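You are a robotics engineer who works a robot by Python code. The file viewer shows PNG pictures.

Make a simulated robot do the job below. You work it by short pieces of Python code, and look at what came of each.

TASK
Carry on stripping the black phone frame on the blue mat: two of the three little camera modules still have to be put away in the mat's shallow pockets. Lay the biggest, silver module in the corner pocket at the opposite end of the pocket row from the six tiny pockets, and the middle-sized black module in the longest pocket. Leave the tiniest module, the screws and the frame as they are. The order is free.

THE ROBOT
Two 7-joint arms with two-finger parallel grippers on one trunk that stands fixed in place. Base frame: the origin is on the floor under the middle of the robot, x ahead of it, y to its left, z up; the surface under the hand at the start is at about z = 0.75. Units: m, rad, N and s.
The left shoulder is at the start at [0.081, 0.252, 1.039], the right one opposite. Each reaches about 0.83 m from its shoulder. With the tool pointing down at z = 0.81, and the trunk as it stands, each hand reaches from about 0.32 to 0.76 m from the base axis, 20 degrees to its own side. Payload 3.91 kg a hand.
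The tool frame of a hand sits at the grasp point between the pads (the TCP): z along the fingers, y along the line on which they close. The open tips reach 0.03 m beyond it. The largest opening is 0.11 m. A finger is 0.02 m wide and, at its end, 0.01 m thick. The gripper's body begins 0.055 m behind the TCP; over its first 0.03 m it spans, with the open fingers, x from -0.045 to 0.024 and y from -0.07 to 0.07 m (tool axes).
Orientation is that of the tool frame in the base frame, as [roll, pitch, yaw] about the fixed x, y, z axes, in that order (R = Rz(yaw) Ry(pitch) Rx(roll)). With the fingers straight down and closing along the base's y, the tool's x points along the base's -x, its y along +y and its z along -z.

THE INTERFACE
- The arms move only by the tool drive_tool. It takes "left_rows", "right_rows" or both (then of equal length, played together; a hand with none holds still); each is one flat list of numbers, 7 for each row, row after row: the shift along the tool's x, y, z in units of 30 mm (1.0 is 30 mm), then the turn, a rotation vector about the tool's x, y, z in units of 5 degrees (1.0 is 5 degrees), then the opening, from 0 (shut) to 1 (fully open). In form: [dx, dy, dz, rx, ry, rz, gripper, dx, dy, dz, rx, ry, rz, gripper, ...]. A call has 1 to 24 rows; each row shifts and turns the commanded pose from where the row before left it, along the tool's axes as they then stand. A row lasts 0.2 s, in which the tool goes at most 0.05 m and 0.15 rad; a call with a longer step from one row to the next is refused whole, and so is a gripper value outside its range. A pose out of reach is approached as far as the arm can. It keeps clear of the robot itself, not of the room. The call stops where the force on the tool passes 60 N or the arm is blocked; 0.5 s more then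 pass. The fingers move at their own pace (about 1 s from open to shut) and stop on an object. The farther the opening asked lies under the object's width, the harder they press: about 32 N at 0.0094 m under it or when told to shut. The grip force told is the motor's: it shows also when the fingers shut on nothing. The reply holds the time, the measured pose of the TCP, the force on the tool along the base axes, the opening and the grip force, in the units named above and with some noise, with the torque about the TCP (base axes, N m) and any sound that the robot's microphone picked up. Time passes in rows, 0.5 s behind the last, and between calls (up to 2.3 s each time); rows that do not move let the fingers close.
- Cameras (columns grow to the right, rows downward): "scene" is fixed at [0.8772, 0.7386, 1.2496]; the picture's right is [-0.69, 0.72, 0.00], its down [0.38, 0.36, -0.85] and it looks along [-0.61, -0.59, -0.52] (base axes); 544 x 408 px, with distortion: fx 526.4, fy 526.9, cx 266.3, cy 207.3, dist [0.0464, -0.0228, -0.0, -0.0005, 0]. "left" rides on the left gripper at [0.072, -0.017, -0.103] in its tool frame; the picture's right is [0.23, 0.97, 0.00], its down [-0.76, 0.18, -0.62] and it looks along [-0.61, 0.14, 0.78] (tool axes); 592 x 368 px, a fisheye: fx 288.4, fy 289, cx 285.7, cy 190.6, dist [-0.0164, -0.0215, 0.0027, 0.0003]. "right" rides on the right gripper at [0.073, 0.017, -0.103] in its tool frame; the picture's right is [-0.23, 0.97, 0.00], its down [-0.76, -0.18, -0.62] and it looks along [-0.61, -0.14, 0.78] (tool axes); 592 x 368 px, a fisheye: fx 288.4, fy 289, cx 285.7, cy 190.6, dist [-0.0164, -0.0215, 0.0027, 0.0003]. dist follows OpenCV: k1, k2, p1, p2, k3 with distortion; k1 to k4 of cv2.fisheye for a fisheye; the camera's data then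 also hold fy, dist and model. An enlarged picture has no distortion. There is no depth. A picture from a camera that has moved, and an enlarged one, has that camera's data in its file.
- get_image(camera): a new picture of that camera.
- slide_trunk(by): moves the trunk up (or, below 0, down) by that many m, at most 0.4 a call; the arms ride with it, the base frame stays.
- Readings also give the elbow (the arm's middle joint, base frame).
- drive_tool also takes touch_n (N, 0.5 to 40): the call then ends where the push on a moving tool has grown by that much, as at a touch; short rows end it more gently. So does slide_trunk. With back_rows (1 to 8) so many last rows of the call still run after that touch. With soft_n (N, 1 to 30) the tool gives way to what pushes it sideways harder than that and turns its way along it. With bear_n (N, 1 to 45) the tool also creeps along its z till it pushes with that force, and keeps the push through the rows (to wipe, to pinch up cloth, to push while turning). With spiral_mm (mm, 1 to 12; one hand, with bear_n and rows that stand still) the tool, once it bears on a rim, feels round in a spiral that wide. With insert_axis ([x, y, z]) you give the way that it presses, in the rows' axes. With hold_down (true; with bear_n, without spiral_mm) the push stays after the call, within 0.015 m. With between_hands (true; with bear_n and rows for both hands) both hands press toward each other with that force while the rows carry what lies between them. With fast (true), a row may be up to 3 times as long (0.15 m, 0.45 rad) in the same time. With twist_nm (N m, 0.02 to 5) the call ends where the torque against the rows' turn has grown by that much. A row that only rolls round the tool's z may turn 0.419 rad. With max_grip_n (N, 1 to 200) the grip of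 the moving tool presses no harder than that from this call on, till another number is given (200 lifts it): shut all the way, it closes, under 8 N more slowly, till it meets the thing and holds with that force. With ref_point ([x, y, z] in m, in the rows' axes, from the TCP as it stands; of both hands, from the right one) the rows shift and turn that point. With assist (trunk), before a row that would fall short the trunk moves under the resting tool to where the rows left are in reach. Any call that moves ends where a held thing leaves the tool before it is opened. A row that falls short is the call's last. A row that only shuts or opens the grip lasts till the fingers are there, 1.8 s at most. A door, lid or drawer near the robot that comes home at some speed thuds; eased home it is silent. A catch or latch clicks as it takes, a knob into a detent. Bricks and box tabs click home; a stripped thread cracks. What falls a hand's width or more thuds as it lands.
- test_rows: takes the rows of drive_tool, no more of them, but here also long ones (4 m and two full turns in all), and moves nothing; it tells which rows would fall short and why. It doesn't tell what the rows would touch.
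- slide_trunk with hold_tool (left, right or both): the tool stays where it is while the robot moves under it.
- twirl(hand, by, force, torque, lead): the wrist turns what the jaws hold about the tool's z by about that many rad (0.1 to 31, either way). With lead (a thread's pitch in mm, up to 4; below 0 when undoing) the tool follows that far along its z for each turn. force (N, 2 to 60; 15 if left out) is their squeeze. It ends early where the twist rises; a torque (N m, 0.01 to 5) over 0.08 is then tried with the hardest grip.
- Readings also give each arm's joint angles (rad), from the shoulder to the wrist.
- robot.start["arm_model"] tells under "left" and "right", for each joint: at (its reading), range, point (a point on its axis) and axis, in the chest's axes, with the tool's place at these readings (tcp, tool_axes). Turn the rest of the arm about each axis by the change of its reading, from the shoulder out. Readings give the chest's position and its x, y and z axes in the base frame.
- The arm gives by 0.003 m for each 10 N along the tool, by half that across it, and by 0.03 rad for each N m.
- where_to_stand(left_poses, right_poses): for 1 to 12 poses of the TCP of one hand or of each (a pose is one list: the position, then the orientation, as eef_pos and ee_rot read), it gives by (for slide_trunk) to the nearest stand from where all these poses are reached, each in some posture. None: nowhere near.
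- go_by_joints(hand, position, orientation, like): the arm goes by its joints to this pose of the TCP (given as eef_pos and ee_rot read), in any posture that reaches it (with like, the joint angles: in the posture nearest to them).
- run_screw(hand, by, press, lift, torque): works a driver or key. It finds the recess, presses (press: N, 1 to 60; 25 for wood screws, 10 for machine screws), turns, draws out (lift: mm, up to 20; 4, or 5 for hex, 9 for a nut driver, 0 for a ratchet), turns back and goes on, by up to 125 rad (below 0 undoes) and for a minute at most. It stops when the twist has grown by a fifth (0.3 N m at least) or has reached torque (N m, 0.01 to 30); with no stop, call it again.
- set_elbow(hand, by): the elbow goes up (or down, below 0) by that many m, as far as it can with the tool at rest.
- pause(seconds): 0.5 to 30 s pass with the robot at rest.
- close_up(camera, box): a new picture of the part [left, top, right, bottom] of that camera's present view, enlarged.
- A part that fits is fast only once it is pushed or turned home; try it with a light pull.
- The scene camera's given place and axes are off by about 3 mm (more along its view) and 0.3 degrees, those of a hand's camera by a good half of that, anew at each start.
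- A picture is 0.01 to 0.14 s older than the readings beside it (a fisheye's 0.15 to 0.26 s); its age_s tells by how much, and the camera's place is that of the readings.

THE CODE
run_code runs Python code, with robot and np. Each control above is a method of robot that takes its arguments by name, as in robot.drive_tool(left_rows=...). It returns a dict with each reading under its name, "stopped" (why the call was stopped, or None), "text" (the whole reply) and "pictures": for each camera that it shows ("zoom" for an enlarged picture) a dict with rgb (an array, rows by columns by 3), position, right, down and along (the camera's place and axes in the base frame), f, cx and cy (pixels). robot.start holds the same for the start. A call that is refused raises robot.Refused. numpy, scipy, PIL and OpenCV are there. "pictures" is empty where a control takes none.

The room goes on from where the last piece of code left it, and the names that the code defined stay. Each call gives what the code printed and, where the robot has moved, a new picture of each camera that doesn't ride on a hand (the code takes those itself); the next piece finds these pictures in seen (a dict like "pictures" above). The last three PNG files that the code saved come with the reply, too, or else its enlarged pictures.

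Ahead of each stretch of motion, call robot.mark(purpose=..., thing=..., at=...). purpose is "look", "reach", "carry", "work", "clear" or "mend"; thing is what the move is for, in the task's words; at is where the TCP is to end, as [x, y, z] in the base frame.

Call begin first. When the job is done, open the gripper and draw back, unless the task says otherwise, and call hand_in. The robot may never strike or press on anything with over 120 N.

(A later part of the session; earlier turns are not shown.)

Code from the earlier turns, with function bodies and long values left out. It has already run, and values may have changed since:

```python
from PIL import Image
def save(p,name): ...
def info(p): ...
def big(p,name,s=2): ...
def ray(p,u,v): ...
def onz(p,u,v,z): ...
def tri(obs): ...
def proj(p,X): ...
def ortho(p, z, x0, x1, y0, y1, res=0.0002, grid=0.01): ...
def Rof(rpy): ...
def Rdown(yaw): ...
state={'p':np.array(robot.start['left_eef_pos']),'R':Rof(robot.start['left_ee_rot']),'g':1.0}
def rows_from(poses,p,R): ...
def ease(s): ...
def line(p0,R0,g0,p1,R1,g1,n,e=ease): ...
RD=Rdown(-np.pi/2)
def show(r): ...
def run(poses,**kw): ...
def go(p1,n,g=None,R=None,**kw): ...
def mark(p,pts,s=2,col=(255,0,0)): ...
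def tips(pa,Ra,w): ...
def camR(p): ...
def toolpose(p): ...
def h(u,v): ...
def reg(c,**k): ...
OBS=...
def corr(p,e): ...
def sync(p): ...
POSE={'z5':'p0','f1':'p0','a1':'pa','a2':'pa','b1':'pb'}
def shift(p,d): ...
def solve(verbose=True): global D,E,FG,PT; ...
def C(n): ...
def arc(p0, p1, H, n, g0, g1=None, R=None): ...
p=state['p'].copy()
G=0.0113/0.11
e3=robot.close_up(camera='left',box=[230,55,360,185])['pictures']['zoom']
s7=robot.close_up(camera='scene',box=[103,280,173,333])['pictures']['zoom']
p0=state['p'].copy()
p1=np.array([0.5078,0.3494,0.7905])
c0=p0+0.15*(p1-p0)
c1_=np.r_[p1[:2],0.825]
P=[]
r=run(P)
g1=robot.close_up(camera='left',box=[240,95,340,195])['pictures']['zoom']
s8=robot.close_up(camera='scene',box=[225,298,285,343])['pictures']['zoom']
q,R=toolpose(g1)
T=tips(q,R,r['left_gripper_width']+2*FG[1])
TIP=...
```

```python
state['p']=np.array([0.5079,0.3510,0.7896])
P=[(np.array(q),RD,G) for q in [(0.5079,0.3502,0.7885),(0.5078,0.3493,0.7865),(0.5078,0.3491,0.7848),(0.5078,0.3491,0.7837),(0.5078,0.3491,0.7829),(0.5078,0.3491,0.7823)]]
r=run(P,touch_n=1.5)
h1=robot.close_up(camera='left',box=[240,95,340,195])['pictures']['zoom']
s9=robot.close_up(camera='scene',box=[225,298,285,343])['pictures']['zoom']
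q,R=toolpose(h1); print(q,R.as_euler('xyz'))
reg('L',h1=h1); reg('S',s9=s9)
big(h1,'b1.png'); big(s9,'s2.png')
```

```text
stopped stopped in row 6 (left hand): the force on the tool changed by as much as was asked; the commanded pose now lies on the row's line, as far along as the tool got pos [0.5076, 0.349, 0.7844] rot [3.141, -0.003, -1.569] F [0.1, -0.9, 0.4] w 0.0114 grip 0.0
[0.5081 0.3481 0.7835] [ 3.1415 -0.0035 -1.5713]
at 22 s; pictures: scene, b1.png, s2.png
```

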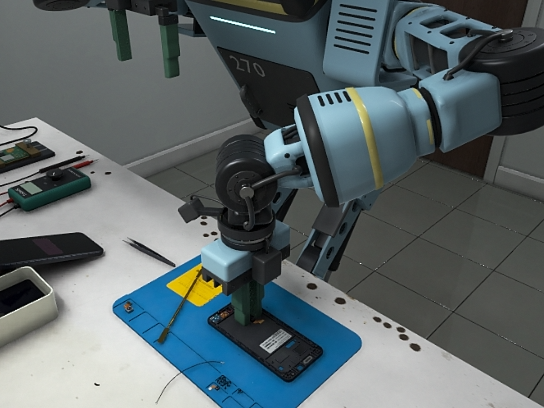

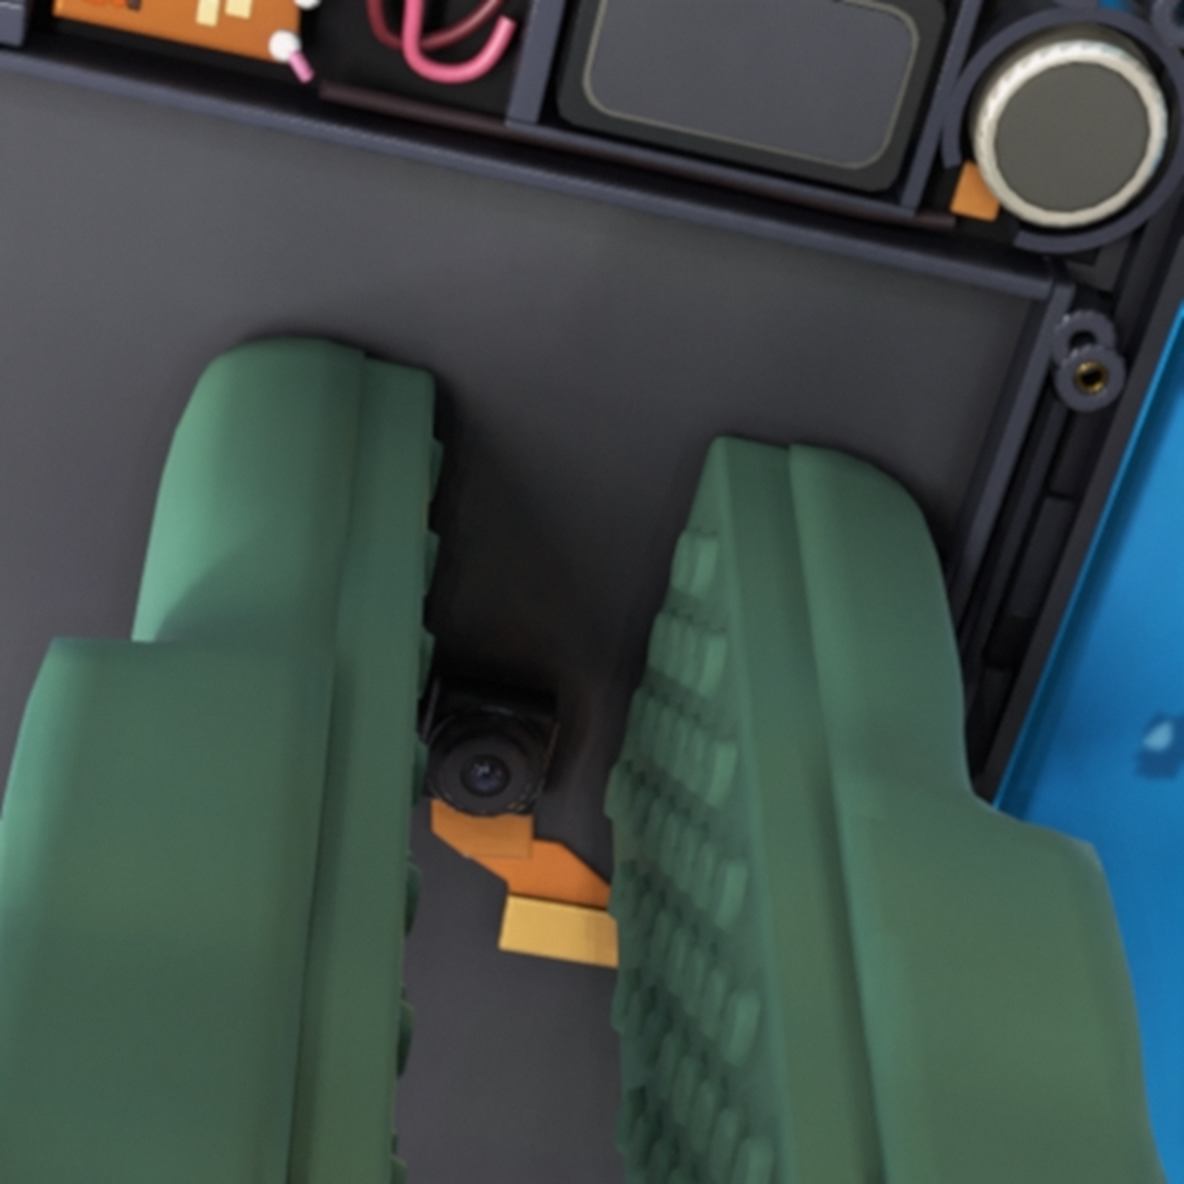

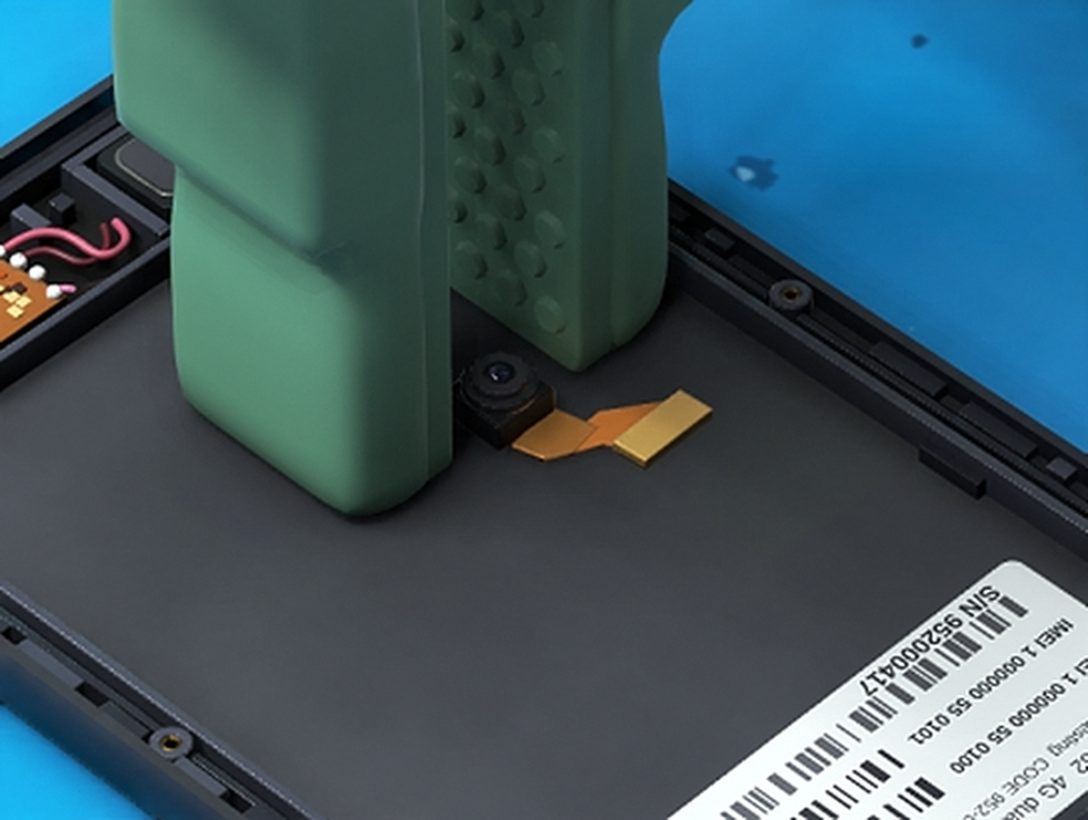

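```python
POSE['h1']='ph'
OBS['blens']+=[('h1',*h(486,774))]
OBS['g3'].append(('h1',*h(499,948))); OBS['g4'].append(('h1',*h(508,896))); OBS['i5'].append(('h1',*h(1090,376)))
TIP+=[('s9','h1',0.0114,1,-0.01,*h(579+4,371)),('s9','h1',0.0114,-1,-0.01,*h(453+4,463)),('h1','h1',0.0114,1,0.01,*h(718,434)),('h1','h1',0.0114,-1,0.01,*h(434,371))]
solve()
s10=robot.close_up(camera='scene',box=[240,308,275,334])['pictures']['zoom']
h2=robot.close_up(camera='left',box=[300,115,350,175])['pictures']['zoom']
def gam(p,name,g=0.6):
    im=(255*(p['rgb']/255.)**g).astype(np.uint8); Image.fromarray(im).resize((im.shape[1]*2,im.shape[0]*2),Image.LANCZOS).save(name)
gam(s10,'s2.png'); gam(h2,'b1.png')
```

```text
cost 51.336847020259775 maxres 5.004189744986416
{'S': array([ 0.6298, -4.2253,  4.289 ,  0.425 , -2.756 , -2.3683]), 'L': array([ 0.7364, -0.3313, -1.7337, -1.1633, -0.9605,  0.0345]), 'R': array([-1.2218, -0.2942, -1.8556,  1.6366,  0.4689, -1.8882])} [-0.2215  0.8472  0.0869]
p0 [ 0.4317 -0.1749 -0.1235 -0.437  -0.546   0.4889] [0.3359 0.4944 0.9911]
pa [-0.5471  1.4366  0.2434  0.0714  0.3124 -4.4341] [0.5309 0.3989 0.8121]
pb [-0.0211  0.9264 -0.2617  0.0585  0.022  -0.3093] [0.5283 0.3949 0.7906]
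pc [ 0.5498 -0.128  -0.1728  0.2736 -0.2774  0.904 ] [0.5277 0.3951 0.7837]
pe [ 0.1675 -0.2074  0.2525 -0.2864  0.3159 -0.7808] [0.6119 0.223  0.795 ]
pg [-0.002  -0.1467  0.5763  0.3437  0.1176  0.0263] [0.508  0.3511 0.7899]
ph [-0.3906 -0.3505 -0.6442 -0.2885  0.2253  0.5757] [0.5077 0.3478 0.7829]
slens [0.5276 0.3911 0.7569] [0.3132 0.3478 0.6529]
blens [0.5079 0.3558 0.7563] [0.3084 0.3339 0.6386]
i1 [0.4862 0.3649 0.7556] [0.33   0.3463 0.6583]
i2 [0.5496 0.3652 0.7555] [0.3455 0.3928 0.6631]
i3 [0.4859 0.4096 0.7554] [0.3586 0.3552 0.6432]
i4 [0.5494 0.4098 0.7554] [0.3537 0.367  0.6444]
speck [0.5789 0.4279 0.7507] [0.4047 0.4085 0.6801]
spot [0.5607 0.3856 0.7508] [0.337  0.3613 0.6524]
g1 [0.4973 0.3644 0.753 ] [0.3378 0.3453 0.6631]
g2 [0.4971 0.3675 0.7531] [0.3374 0.3439 0.6712]
g3 [0.5045 0.3678 0.7529] [0.3167 0.3395 0.6533]
lab1 [0.4925 0.3934 0.7523] [0.3307 0.339  0.6387]
lab2 [0.533  0.3937 0.7522] [0.3161 0.3398 0.6281]
lab3 [0.5328 0.4126 0.7523] [0.3381 0.3512 0.634 ]
lab4 [0.4921 0.4123 0.7519] [0.3902 0.3696 0.6686]
c1 [0.5197 0.3756 0.7553] [0.3117 0.3367 0.6431]
c2 [0.5189 0.384  0.7552] [0.3114 0.3362 0.6382]
fl [0.5291 0.3788 0.7544] [0.3129 0.3383 0.6405]
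fl2 [0.5298 0.3844 0.7539] [0.3129 0.3397 0.6397]
step [0.5952 0.1894 0.7535] [0.4923 0.585  0.8018]
pkA [0.5978 0.2003 0.7534] [0.5919 0.5931 0.8357]
pkB [0.6242 0.2004 0.7533] [0.4914 0.586  0.7974]
g4 [0.5047 0.3647 0.7529] [0.3158 0.3384 0.6527]
i5 [0.4865 0.3304 0.7555] [0.3495 0.4382 0.8524]
at 22 s; pictures: s2.png, b1.png
```

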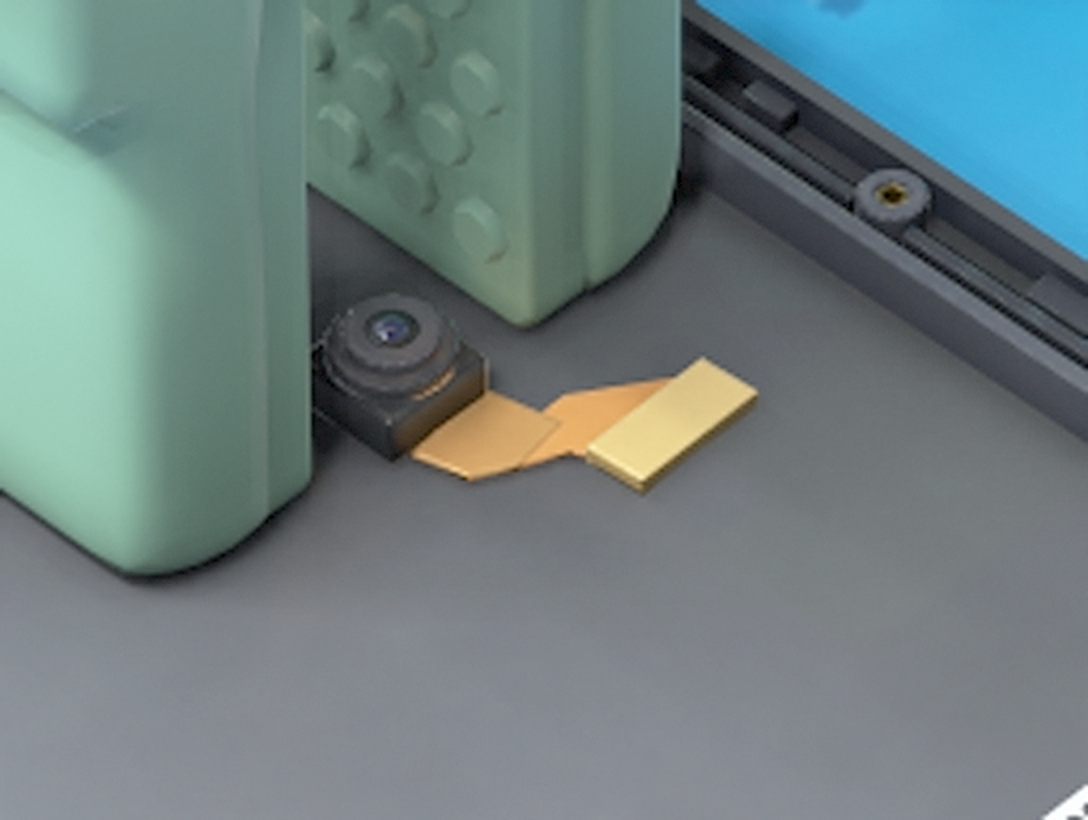

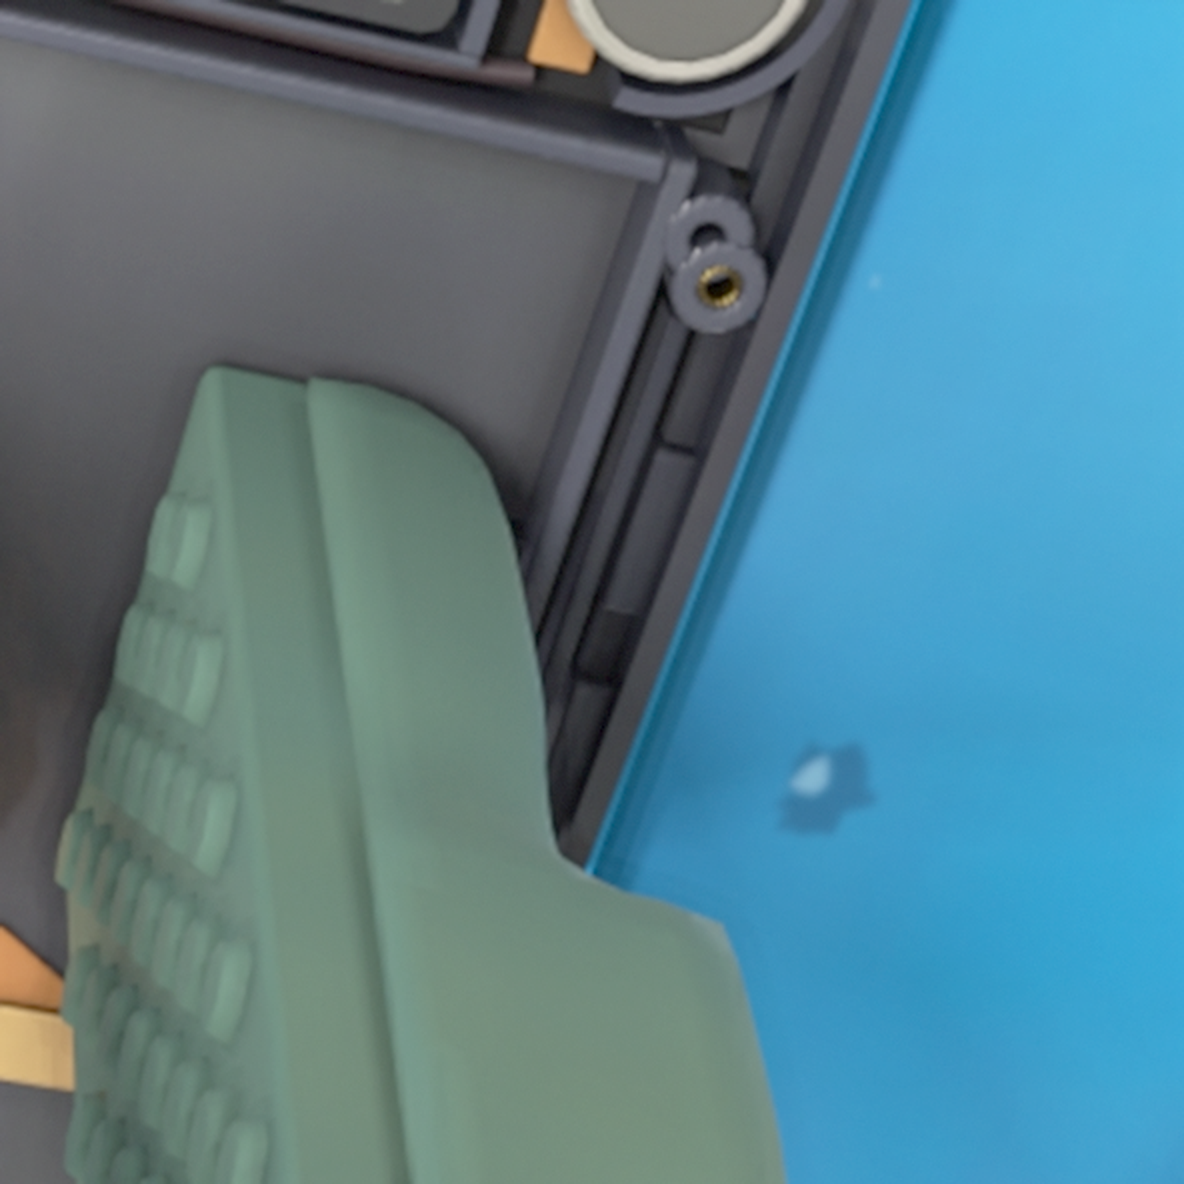

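```python
state['p']=np.array([0.5077,0.3478,0.7829])
p1=np.array([0.5078,0.3484,0.7831]); GB=0.0028/0.11
r=run([(p1,RD,G),(p1,RD,GB),(p1,RD,GB),(p1,RD,GB)],max_grip_n=6)
print(r.get('left_mean force'))
h3=robot.close_up(camera='left',box=[240,95,340,195])['pictures']['zoom']
s11=robot.close_up(camera='scene',box=[240,308,275,334])['pictures']['zoom']
print(toolpose(h3)[0]); gam(h3,'b1.png'); gam(s11,'s2.png')
```

```text
stopped None pos [0.5071, 0.3491, 0.7836] rot [3.141, -0.005, -1.568] F [0.7, 0.0, -0.4] w 0.0054 grip 7.8
[0.22, -0.12, 0.03]
[0.5082 0.3499 0.7831]
at 24 s; pictures: scene, b1.png, s2.png
```

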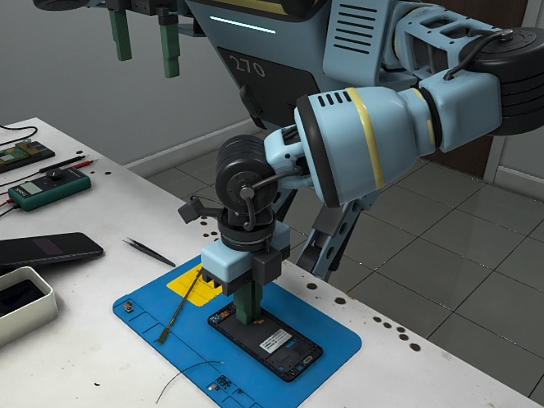

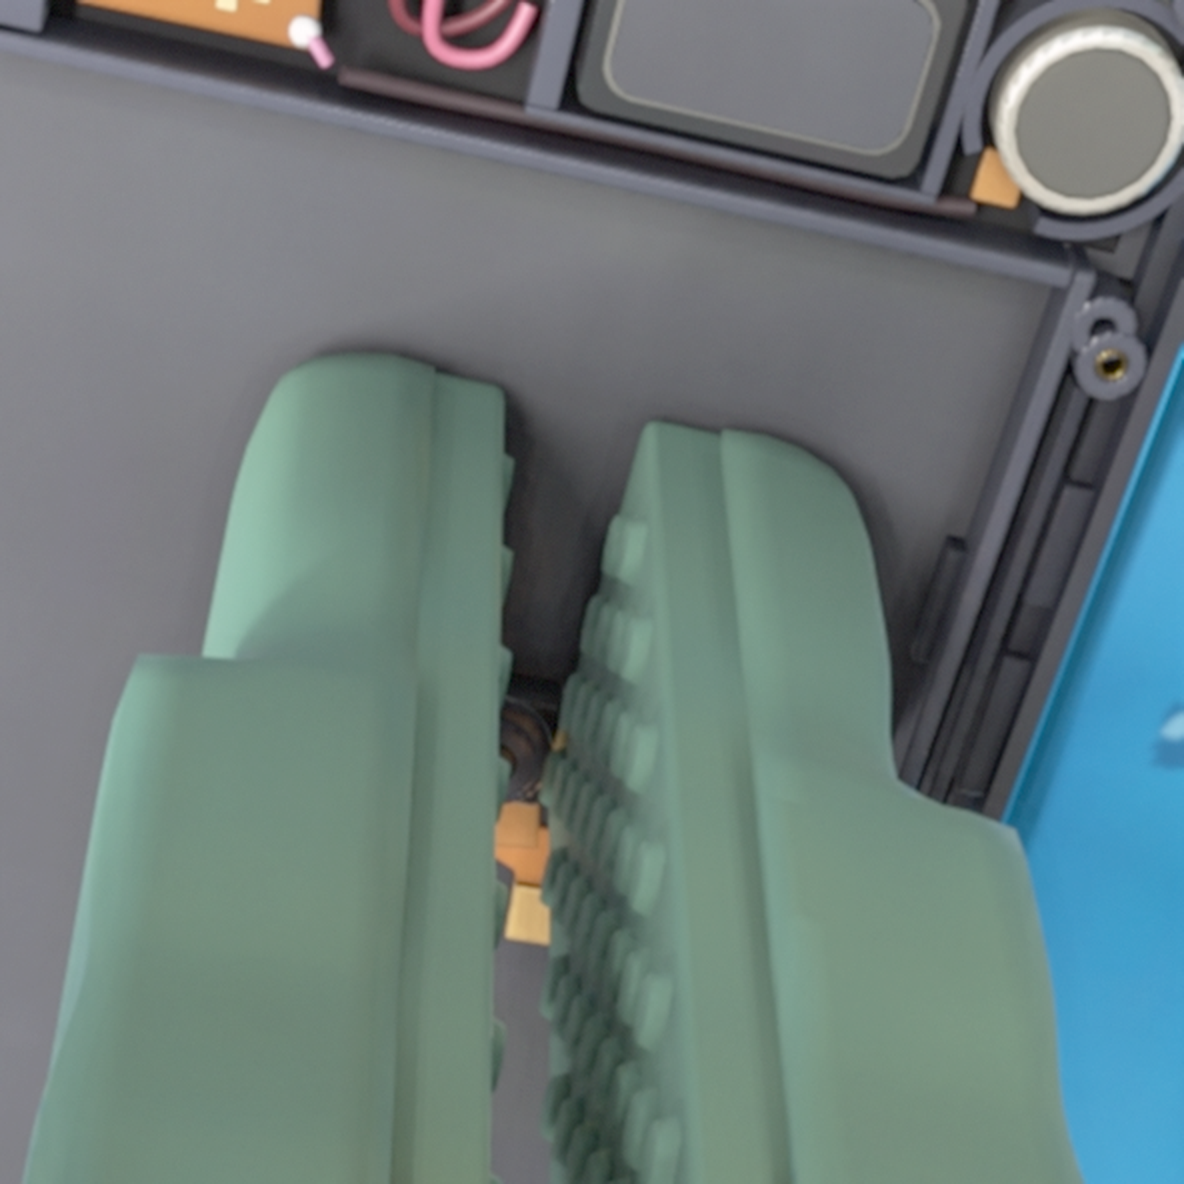

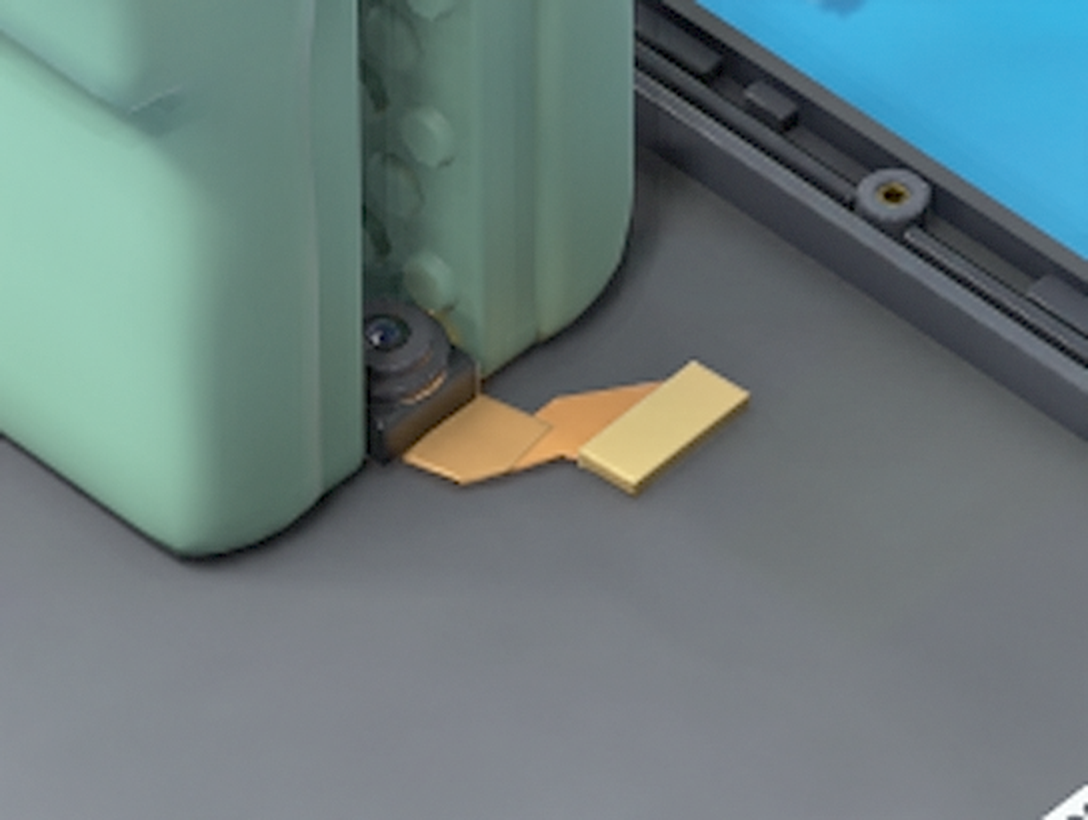

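```python
Image.fromarray(ortho(C('z0'),0.7532,0.57,0.65,0.27,0.43,res=0.00015,grid=0.01)).save('o0.png')
state['p']=np.array([0.5080,0.3490,0.7832])
robot.mark(purpose='carry',thing='black camera module',at=[0.6112,0.326,0.7828])
r=run(arc(state['p'],[0.6112,0.3255,0.793],0.825,16,GB))
k1=robot.close_up(camera='left',box=[230,75,360,205])['pictures']['zoom']
s12=robot.close_up(camera='scene',box=[150,325,220,378])['pictures']['zoom']
reg('L',k1=k1); reg('S',s12=s12)
print(toolpose(k1)[0]); gam(k1,'b1.png',0.8); gam(s12,'s2.png',0.8)
```

```text
stopped None pos [0.6117, 0.3264, 0.7937] rot [3.141, -0.005, -1.568] F [-0.6, -0.5, 0.6] w 0.0054 grip 5.7
[0.6105 0.3264 0.7948]
at 27 s; pictures: scene, o0.png, b1.png, s2.png
```

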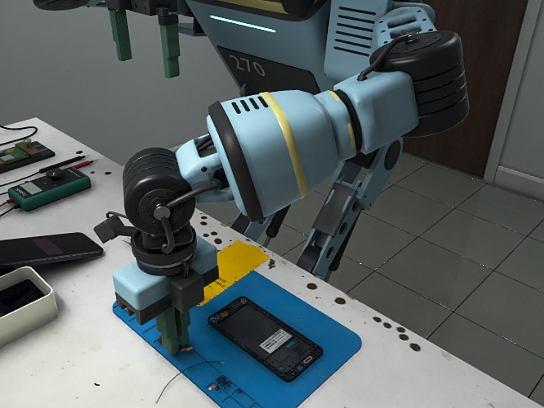

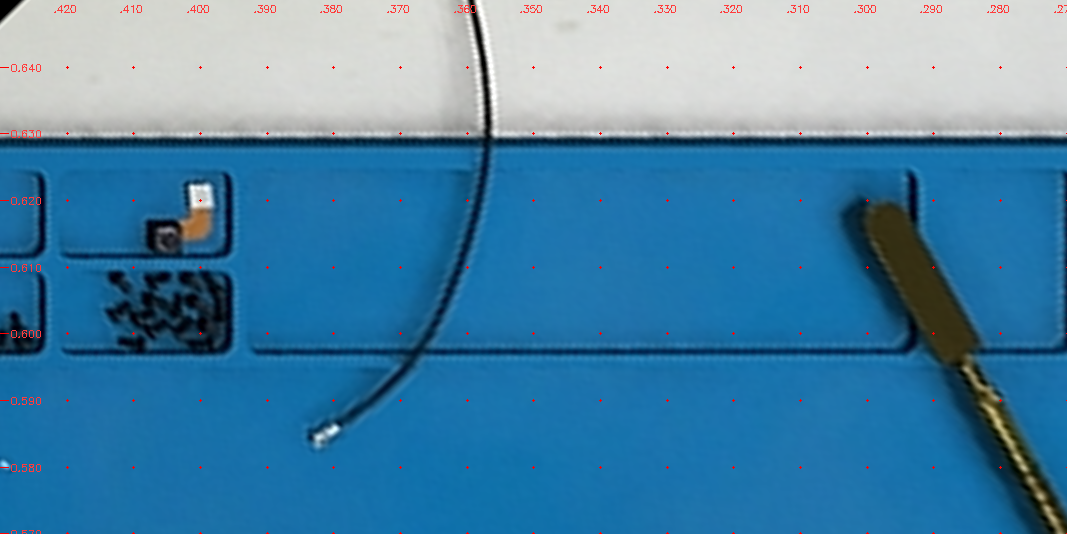

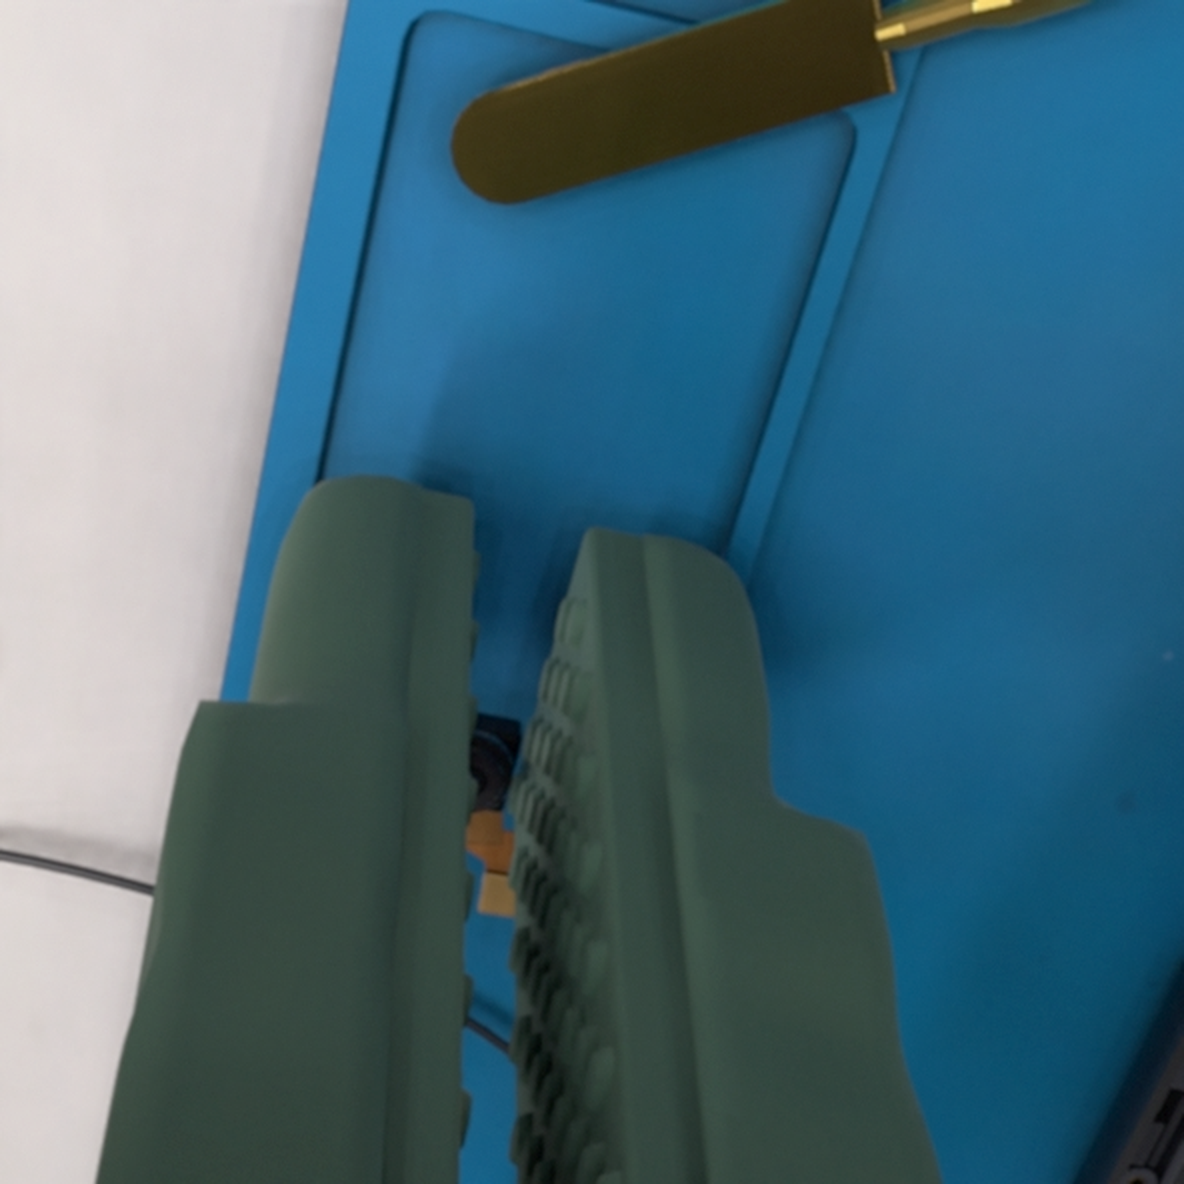

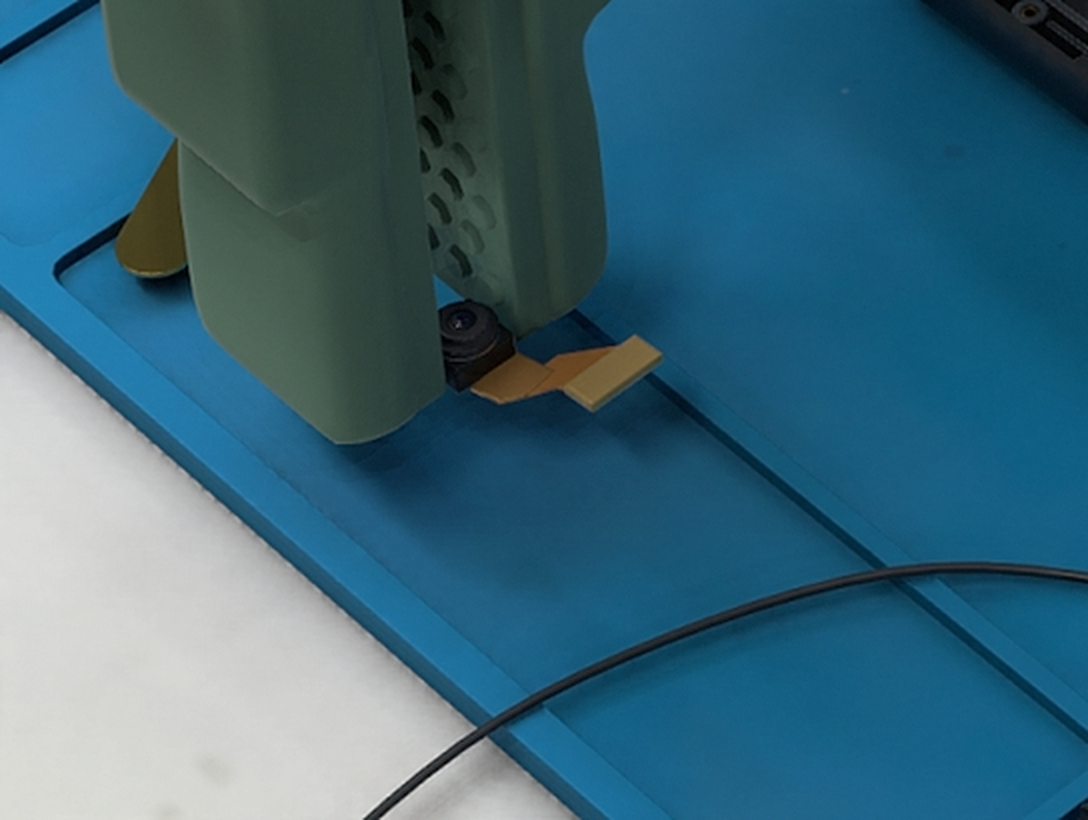

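```python
POSE['k1']='pk1'
OBS['lpA']=[('s12',*h(54,271)),('k1',*h(418,16))]
OBS['w2']=[('s12',*h(845,91)),('k1',*h(1168,656))]
OBS['w3']=[('s12',*h(953,152)),('k1',*h(1126,801))]
OBS['bc']=[('s12',*h(591,405)),('k1',*h(479,912))]
TIP+=[('s12','k1',0.0054,1,-0.01,*h(516,340)),('s12','k1',0.0054,-1,-0.01,*h(445,391)),('k1','k1',0.0054,1,0.01,*h(590,527)),('k1','k1',0.0054,-1,0.01,*h(474,499))]
solve(False)
qk=toolpose(shift(k1,D['pk1']))[0]; print(qk,[(k,PT[k]) for k in ('lpA','w2','w3','bc')])
Image.fromarray(ortho(C('k1'),PT['lpA'][2],0.585,0.635,0.285,0.365,res=0.00008,grid=0.005)).save('o1.png')
```

```text
[0.6116 0.3264 0.7947] [('lpA', array([0.6237, 0.2933, 0.753 ])), ('w2', array([0.5644, 0.3231, 0.7517])), ('w3', array([0.5626, 0.3349, 0.7515])), ('bc', array([0.6082, 0.3458, 0.7647]))]
at 27 s; pictures: o1.png
```

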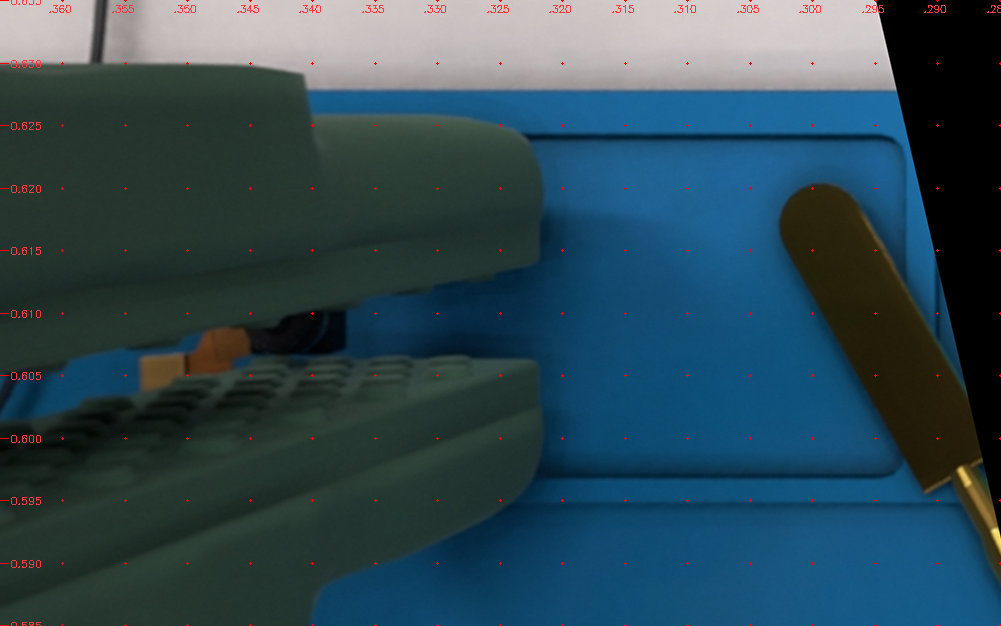

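```python
state['p']=np.array([0.6116,0.3264,0.7945])
P=line(state['p'],RD,GB,np.array([0.6112,0.3264,0.7850]),RD,GB,4,e=lambda s:np.sin(s*np.pi/2)*0.75+0.25*s)
P+=[(np.array([0.6112,0.3264,z]),RD,GB) for z in np.arange(0.7843,0.7800,-0.0006)]
r=run(P,touch_n=1.5)
k2=robot.close_up(camera='left',box=[230,75,360,205])['pictures']['zoom']
s13=robot.close_up(camera='scene',box=[150,325,220,378])['pictures']['zoom']
print(toolpose(k2)[0]); gam(k2,'b1.png',0.8); gam(s13,'s2.png',0.8)
```

```text
stopped stopped in row 9 (left hand): the force on the tool changed by as much as was asked; the commanded pose now lies on the row's line, as far along as the tool got pos [0.6103, 0.3251, 0.784] rot [3.141, -0.005, -1.569] F [0.6, 0.4, -0.1] w 0.0054 grip 6.0
[0.6107 0.3251 0.7831]
at 29 s; pictures: scene, b1.png, s2.png
```

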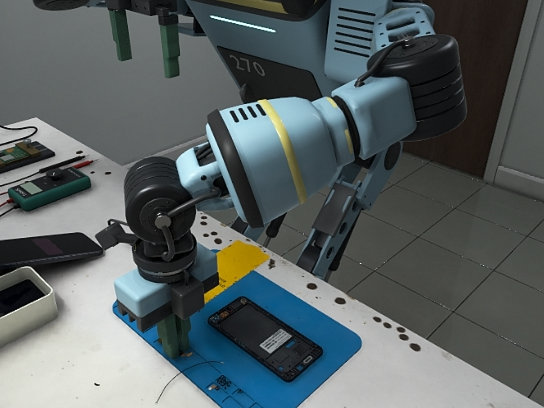

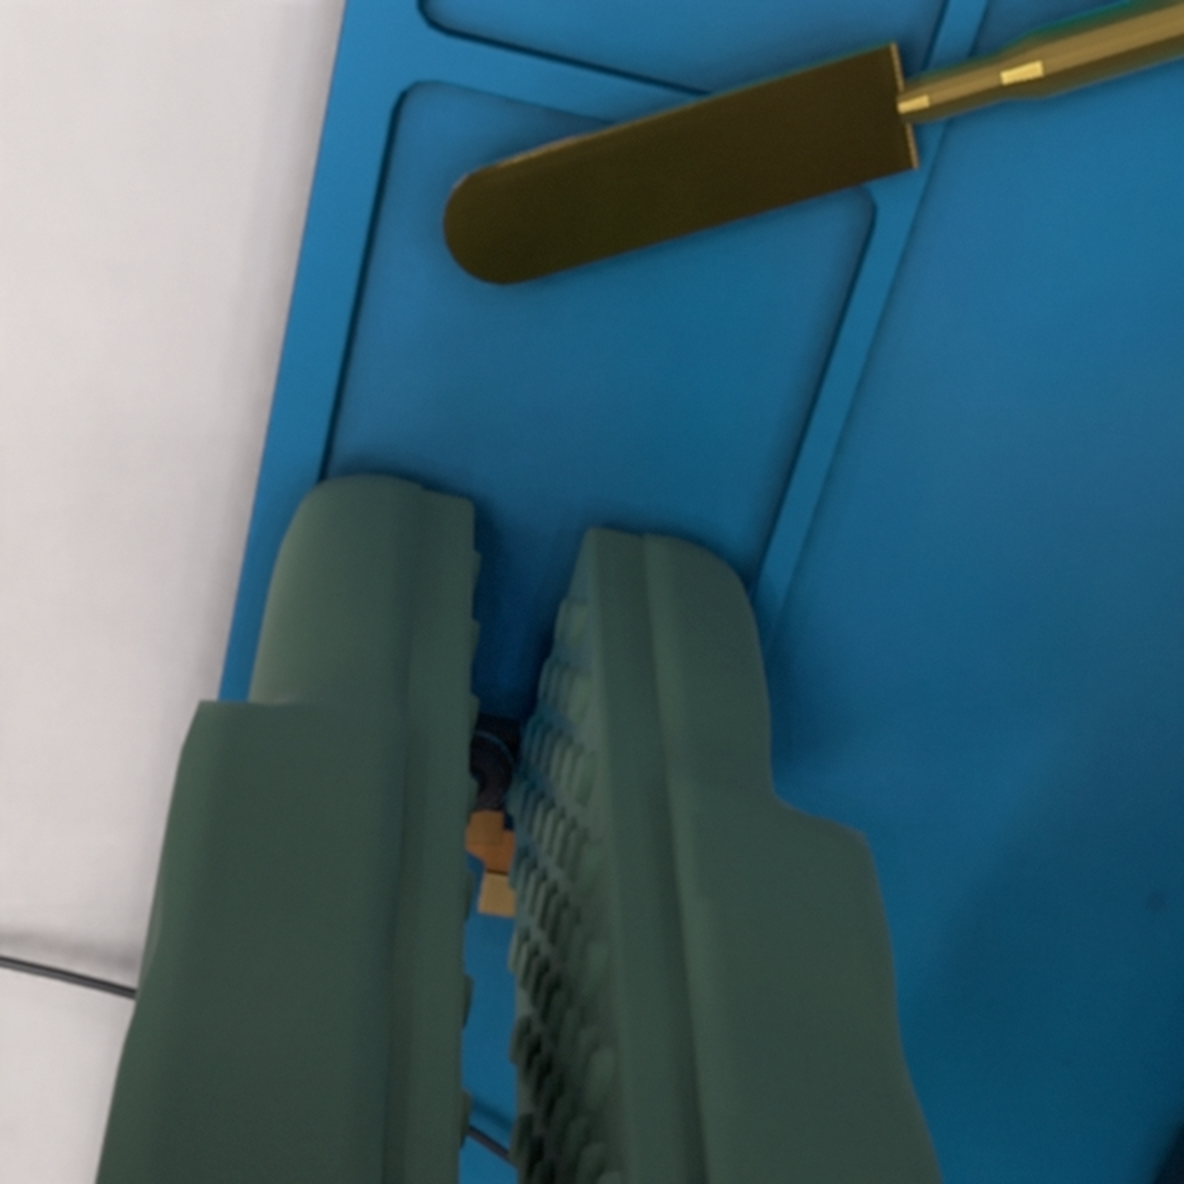

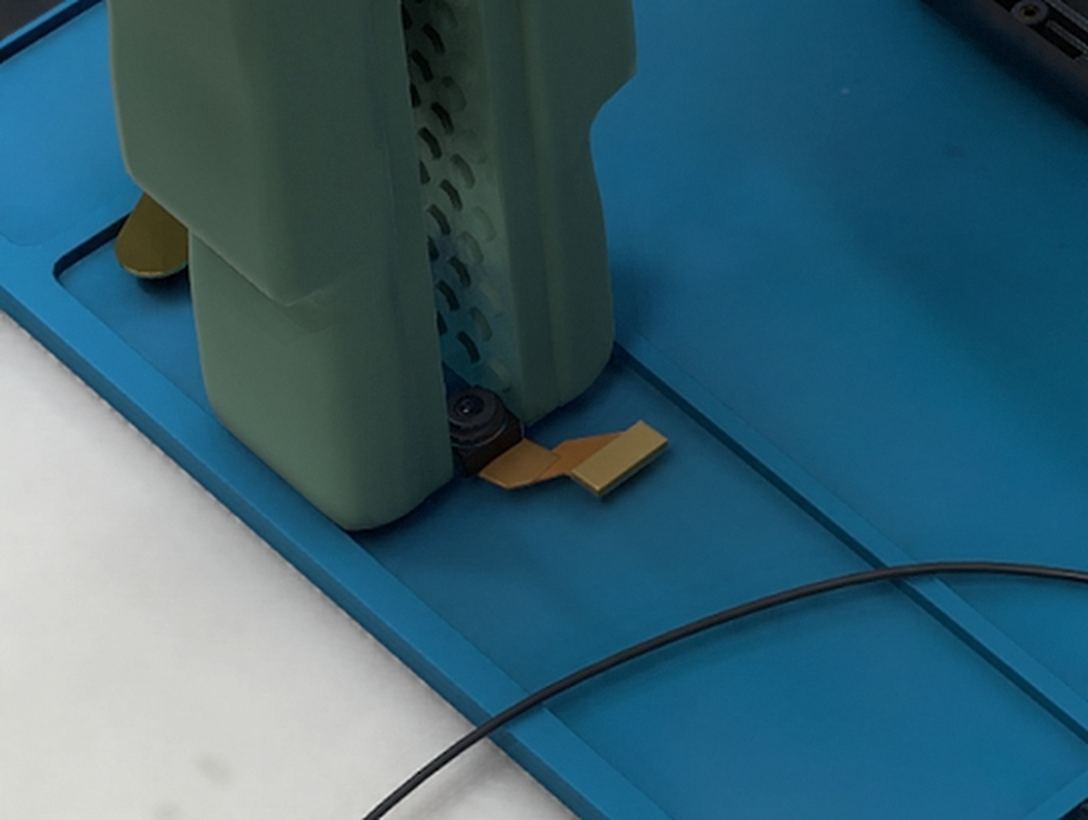

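```python
p=np.array([0.6106,0.3251,0.7832]); state['p']=p.copy(); G2=0.0090/0.11
pe=np.array([0.56,0.335,0.91])
robot.mark(purpose='clear',thing='black camera module',at=pe.tolist())
P=[(p+[0,0,dz],RD,G2) for dz in (0.0003,0.0005,0.0007,0.0012,0.003,0.007,0.014)]
q0=p+[0,0,0.014]
for i,s in enumerate([0.09,0.21,0.36,0.52,0.68,0.82,0.92,0.98,1.0]):
    c=np.r_[q0[:2],0.86]
    P.append(((1-s)**2*q0+2*s*(1-s)*c+s*s*pe,RD,min(1.0,G2+max(0,i-0)*0.15)))
r=run(P)
s14=robot.close_up(camera='scene',box=[150,325,220,378])['pictures']['zoom']
s15=robot.close_up(camera='scene',box=[103,280,173,333])['pictures']['zoom']
s16=robot.close_up(camera='scene',box=[100,230,370,408])['pictures']['zoom']
big(s14,'b1.png'); big(s15,'s2.png'); big(s16,'s3.png')
```

```text
stopped None pos [0.5599, 0.3343, 0.9085] rot [-3.14, -0.002, -1.572] F [-0.7, 1.0, 0.2] w 0.1095 grip 0.1
at 33 s; pictures: scene, b1.png, s2.png, s3.png
```

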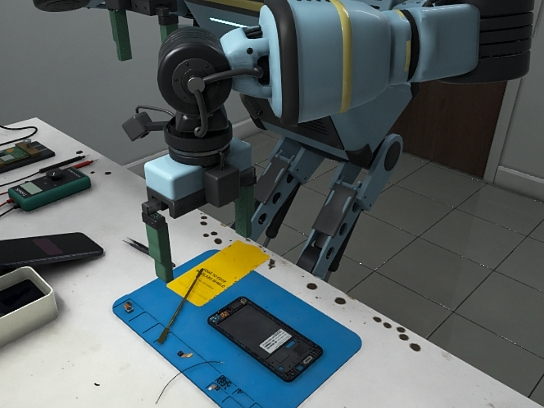

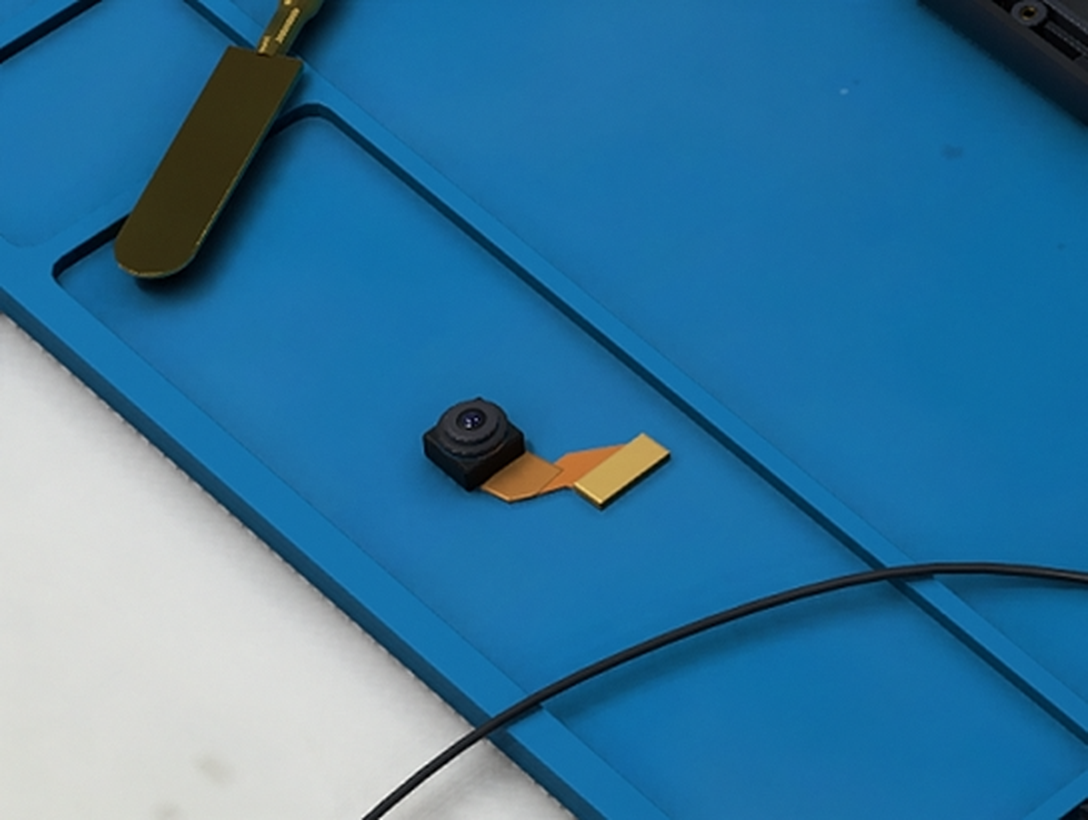

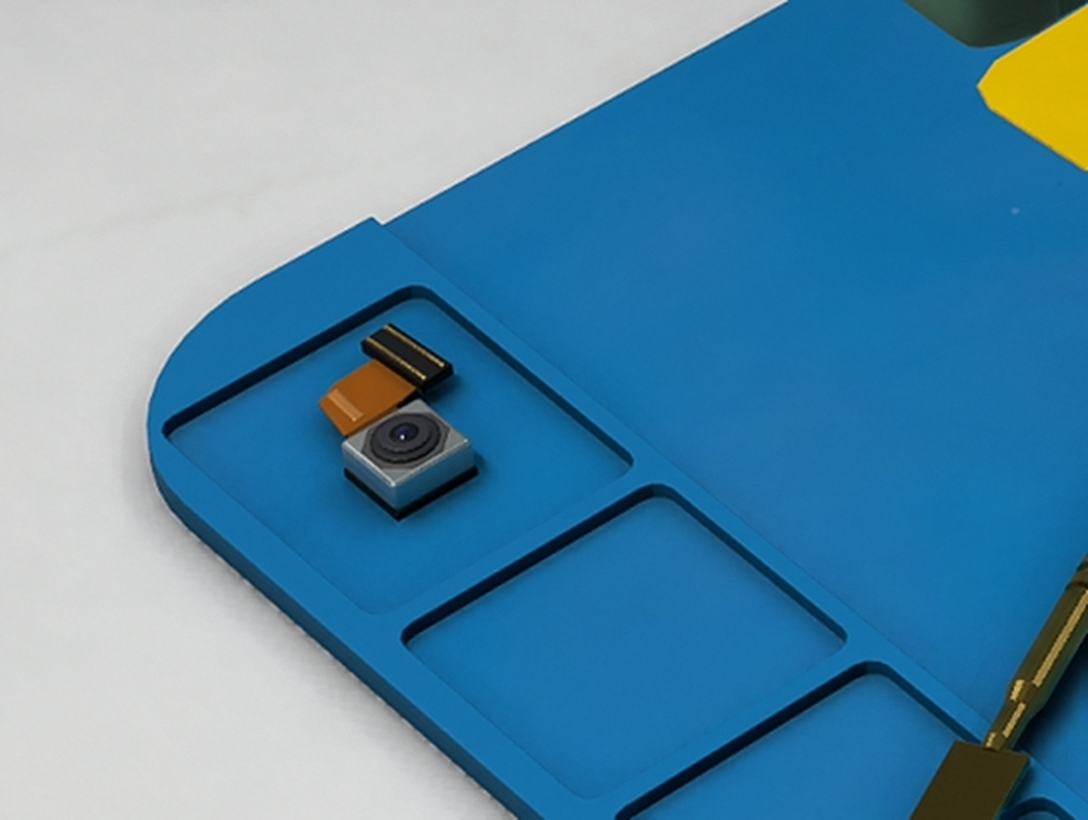

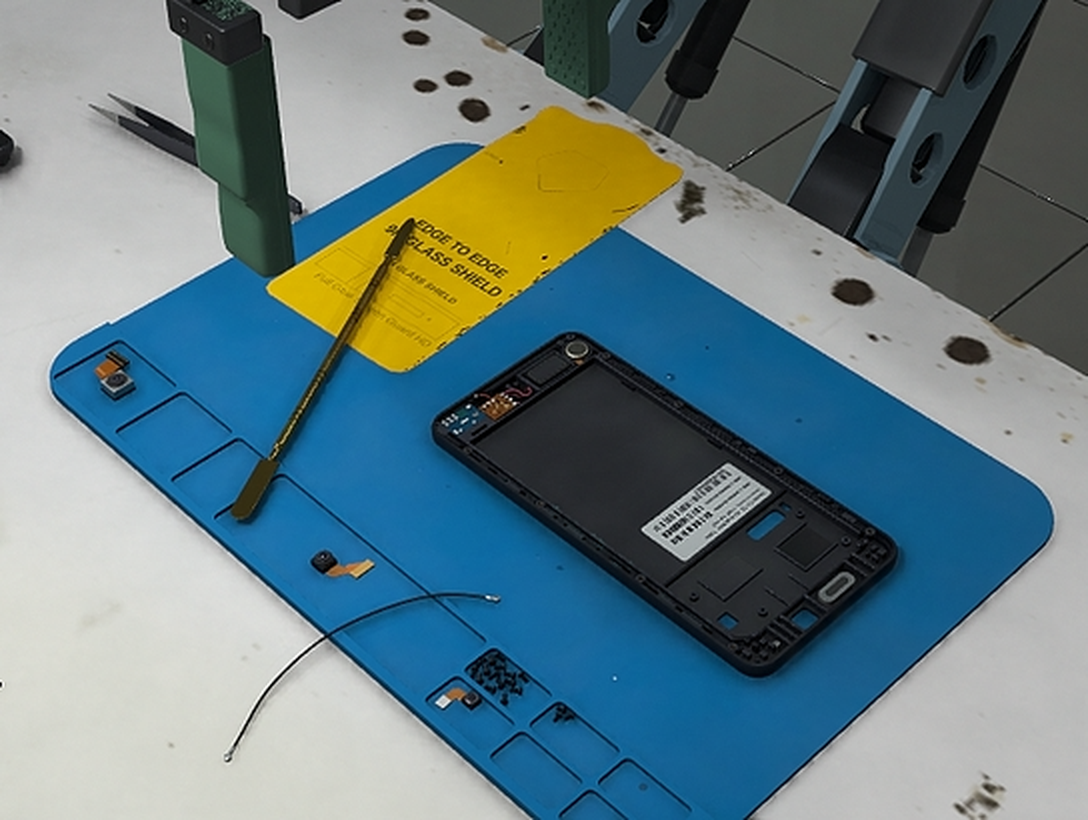

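Request:
hand_in()

```text
Handed in.
```

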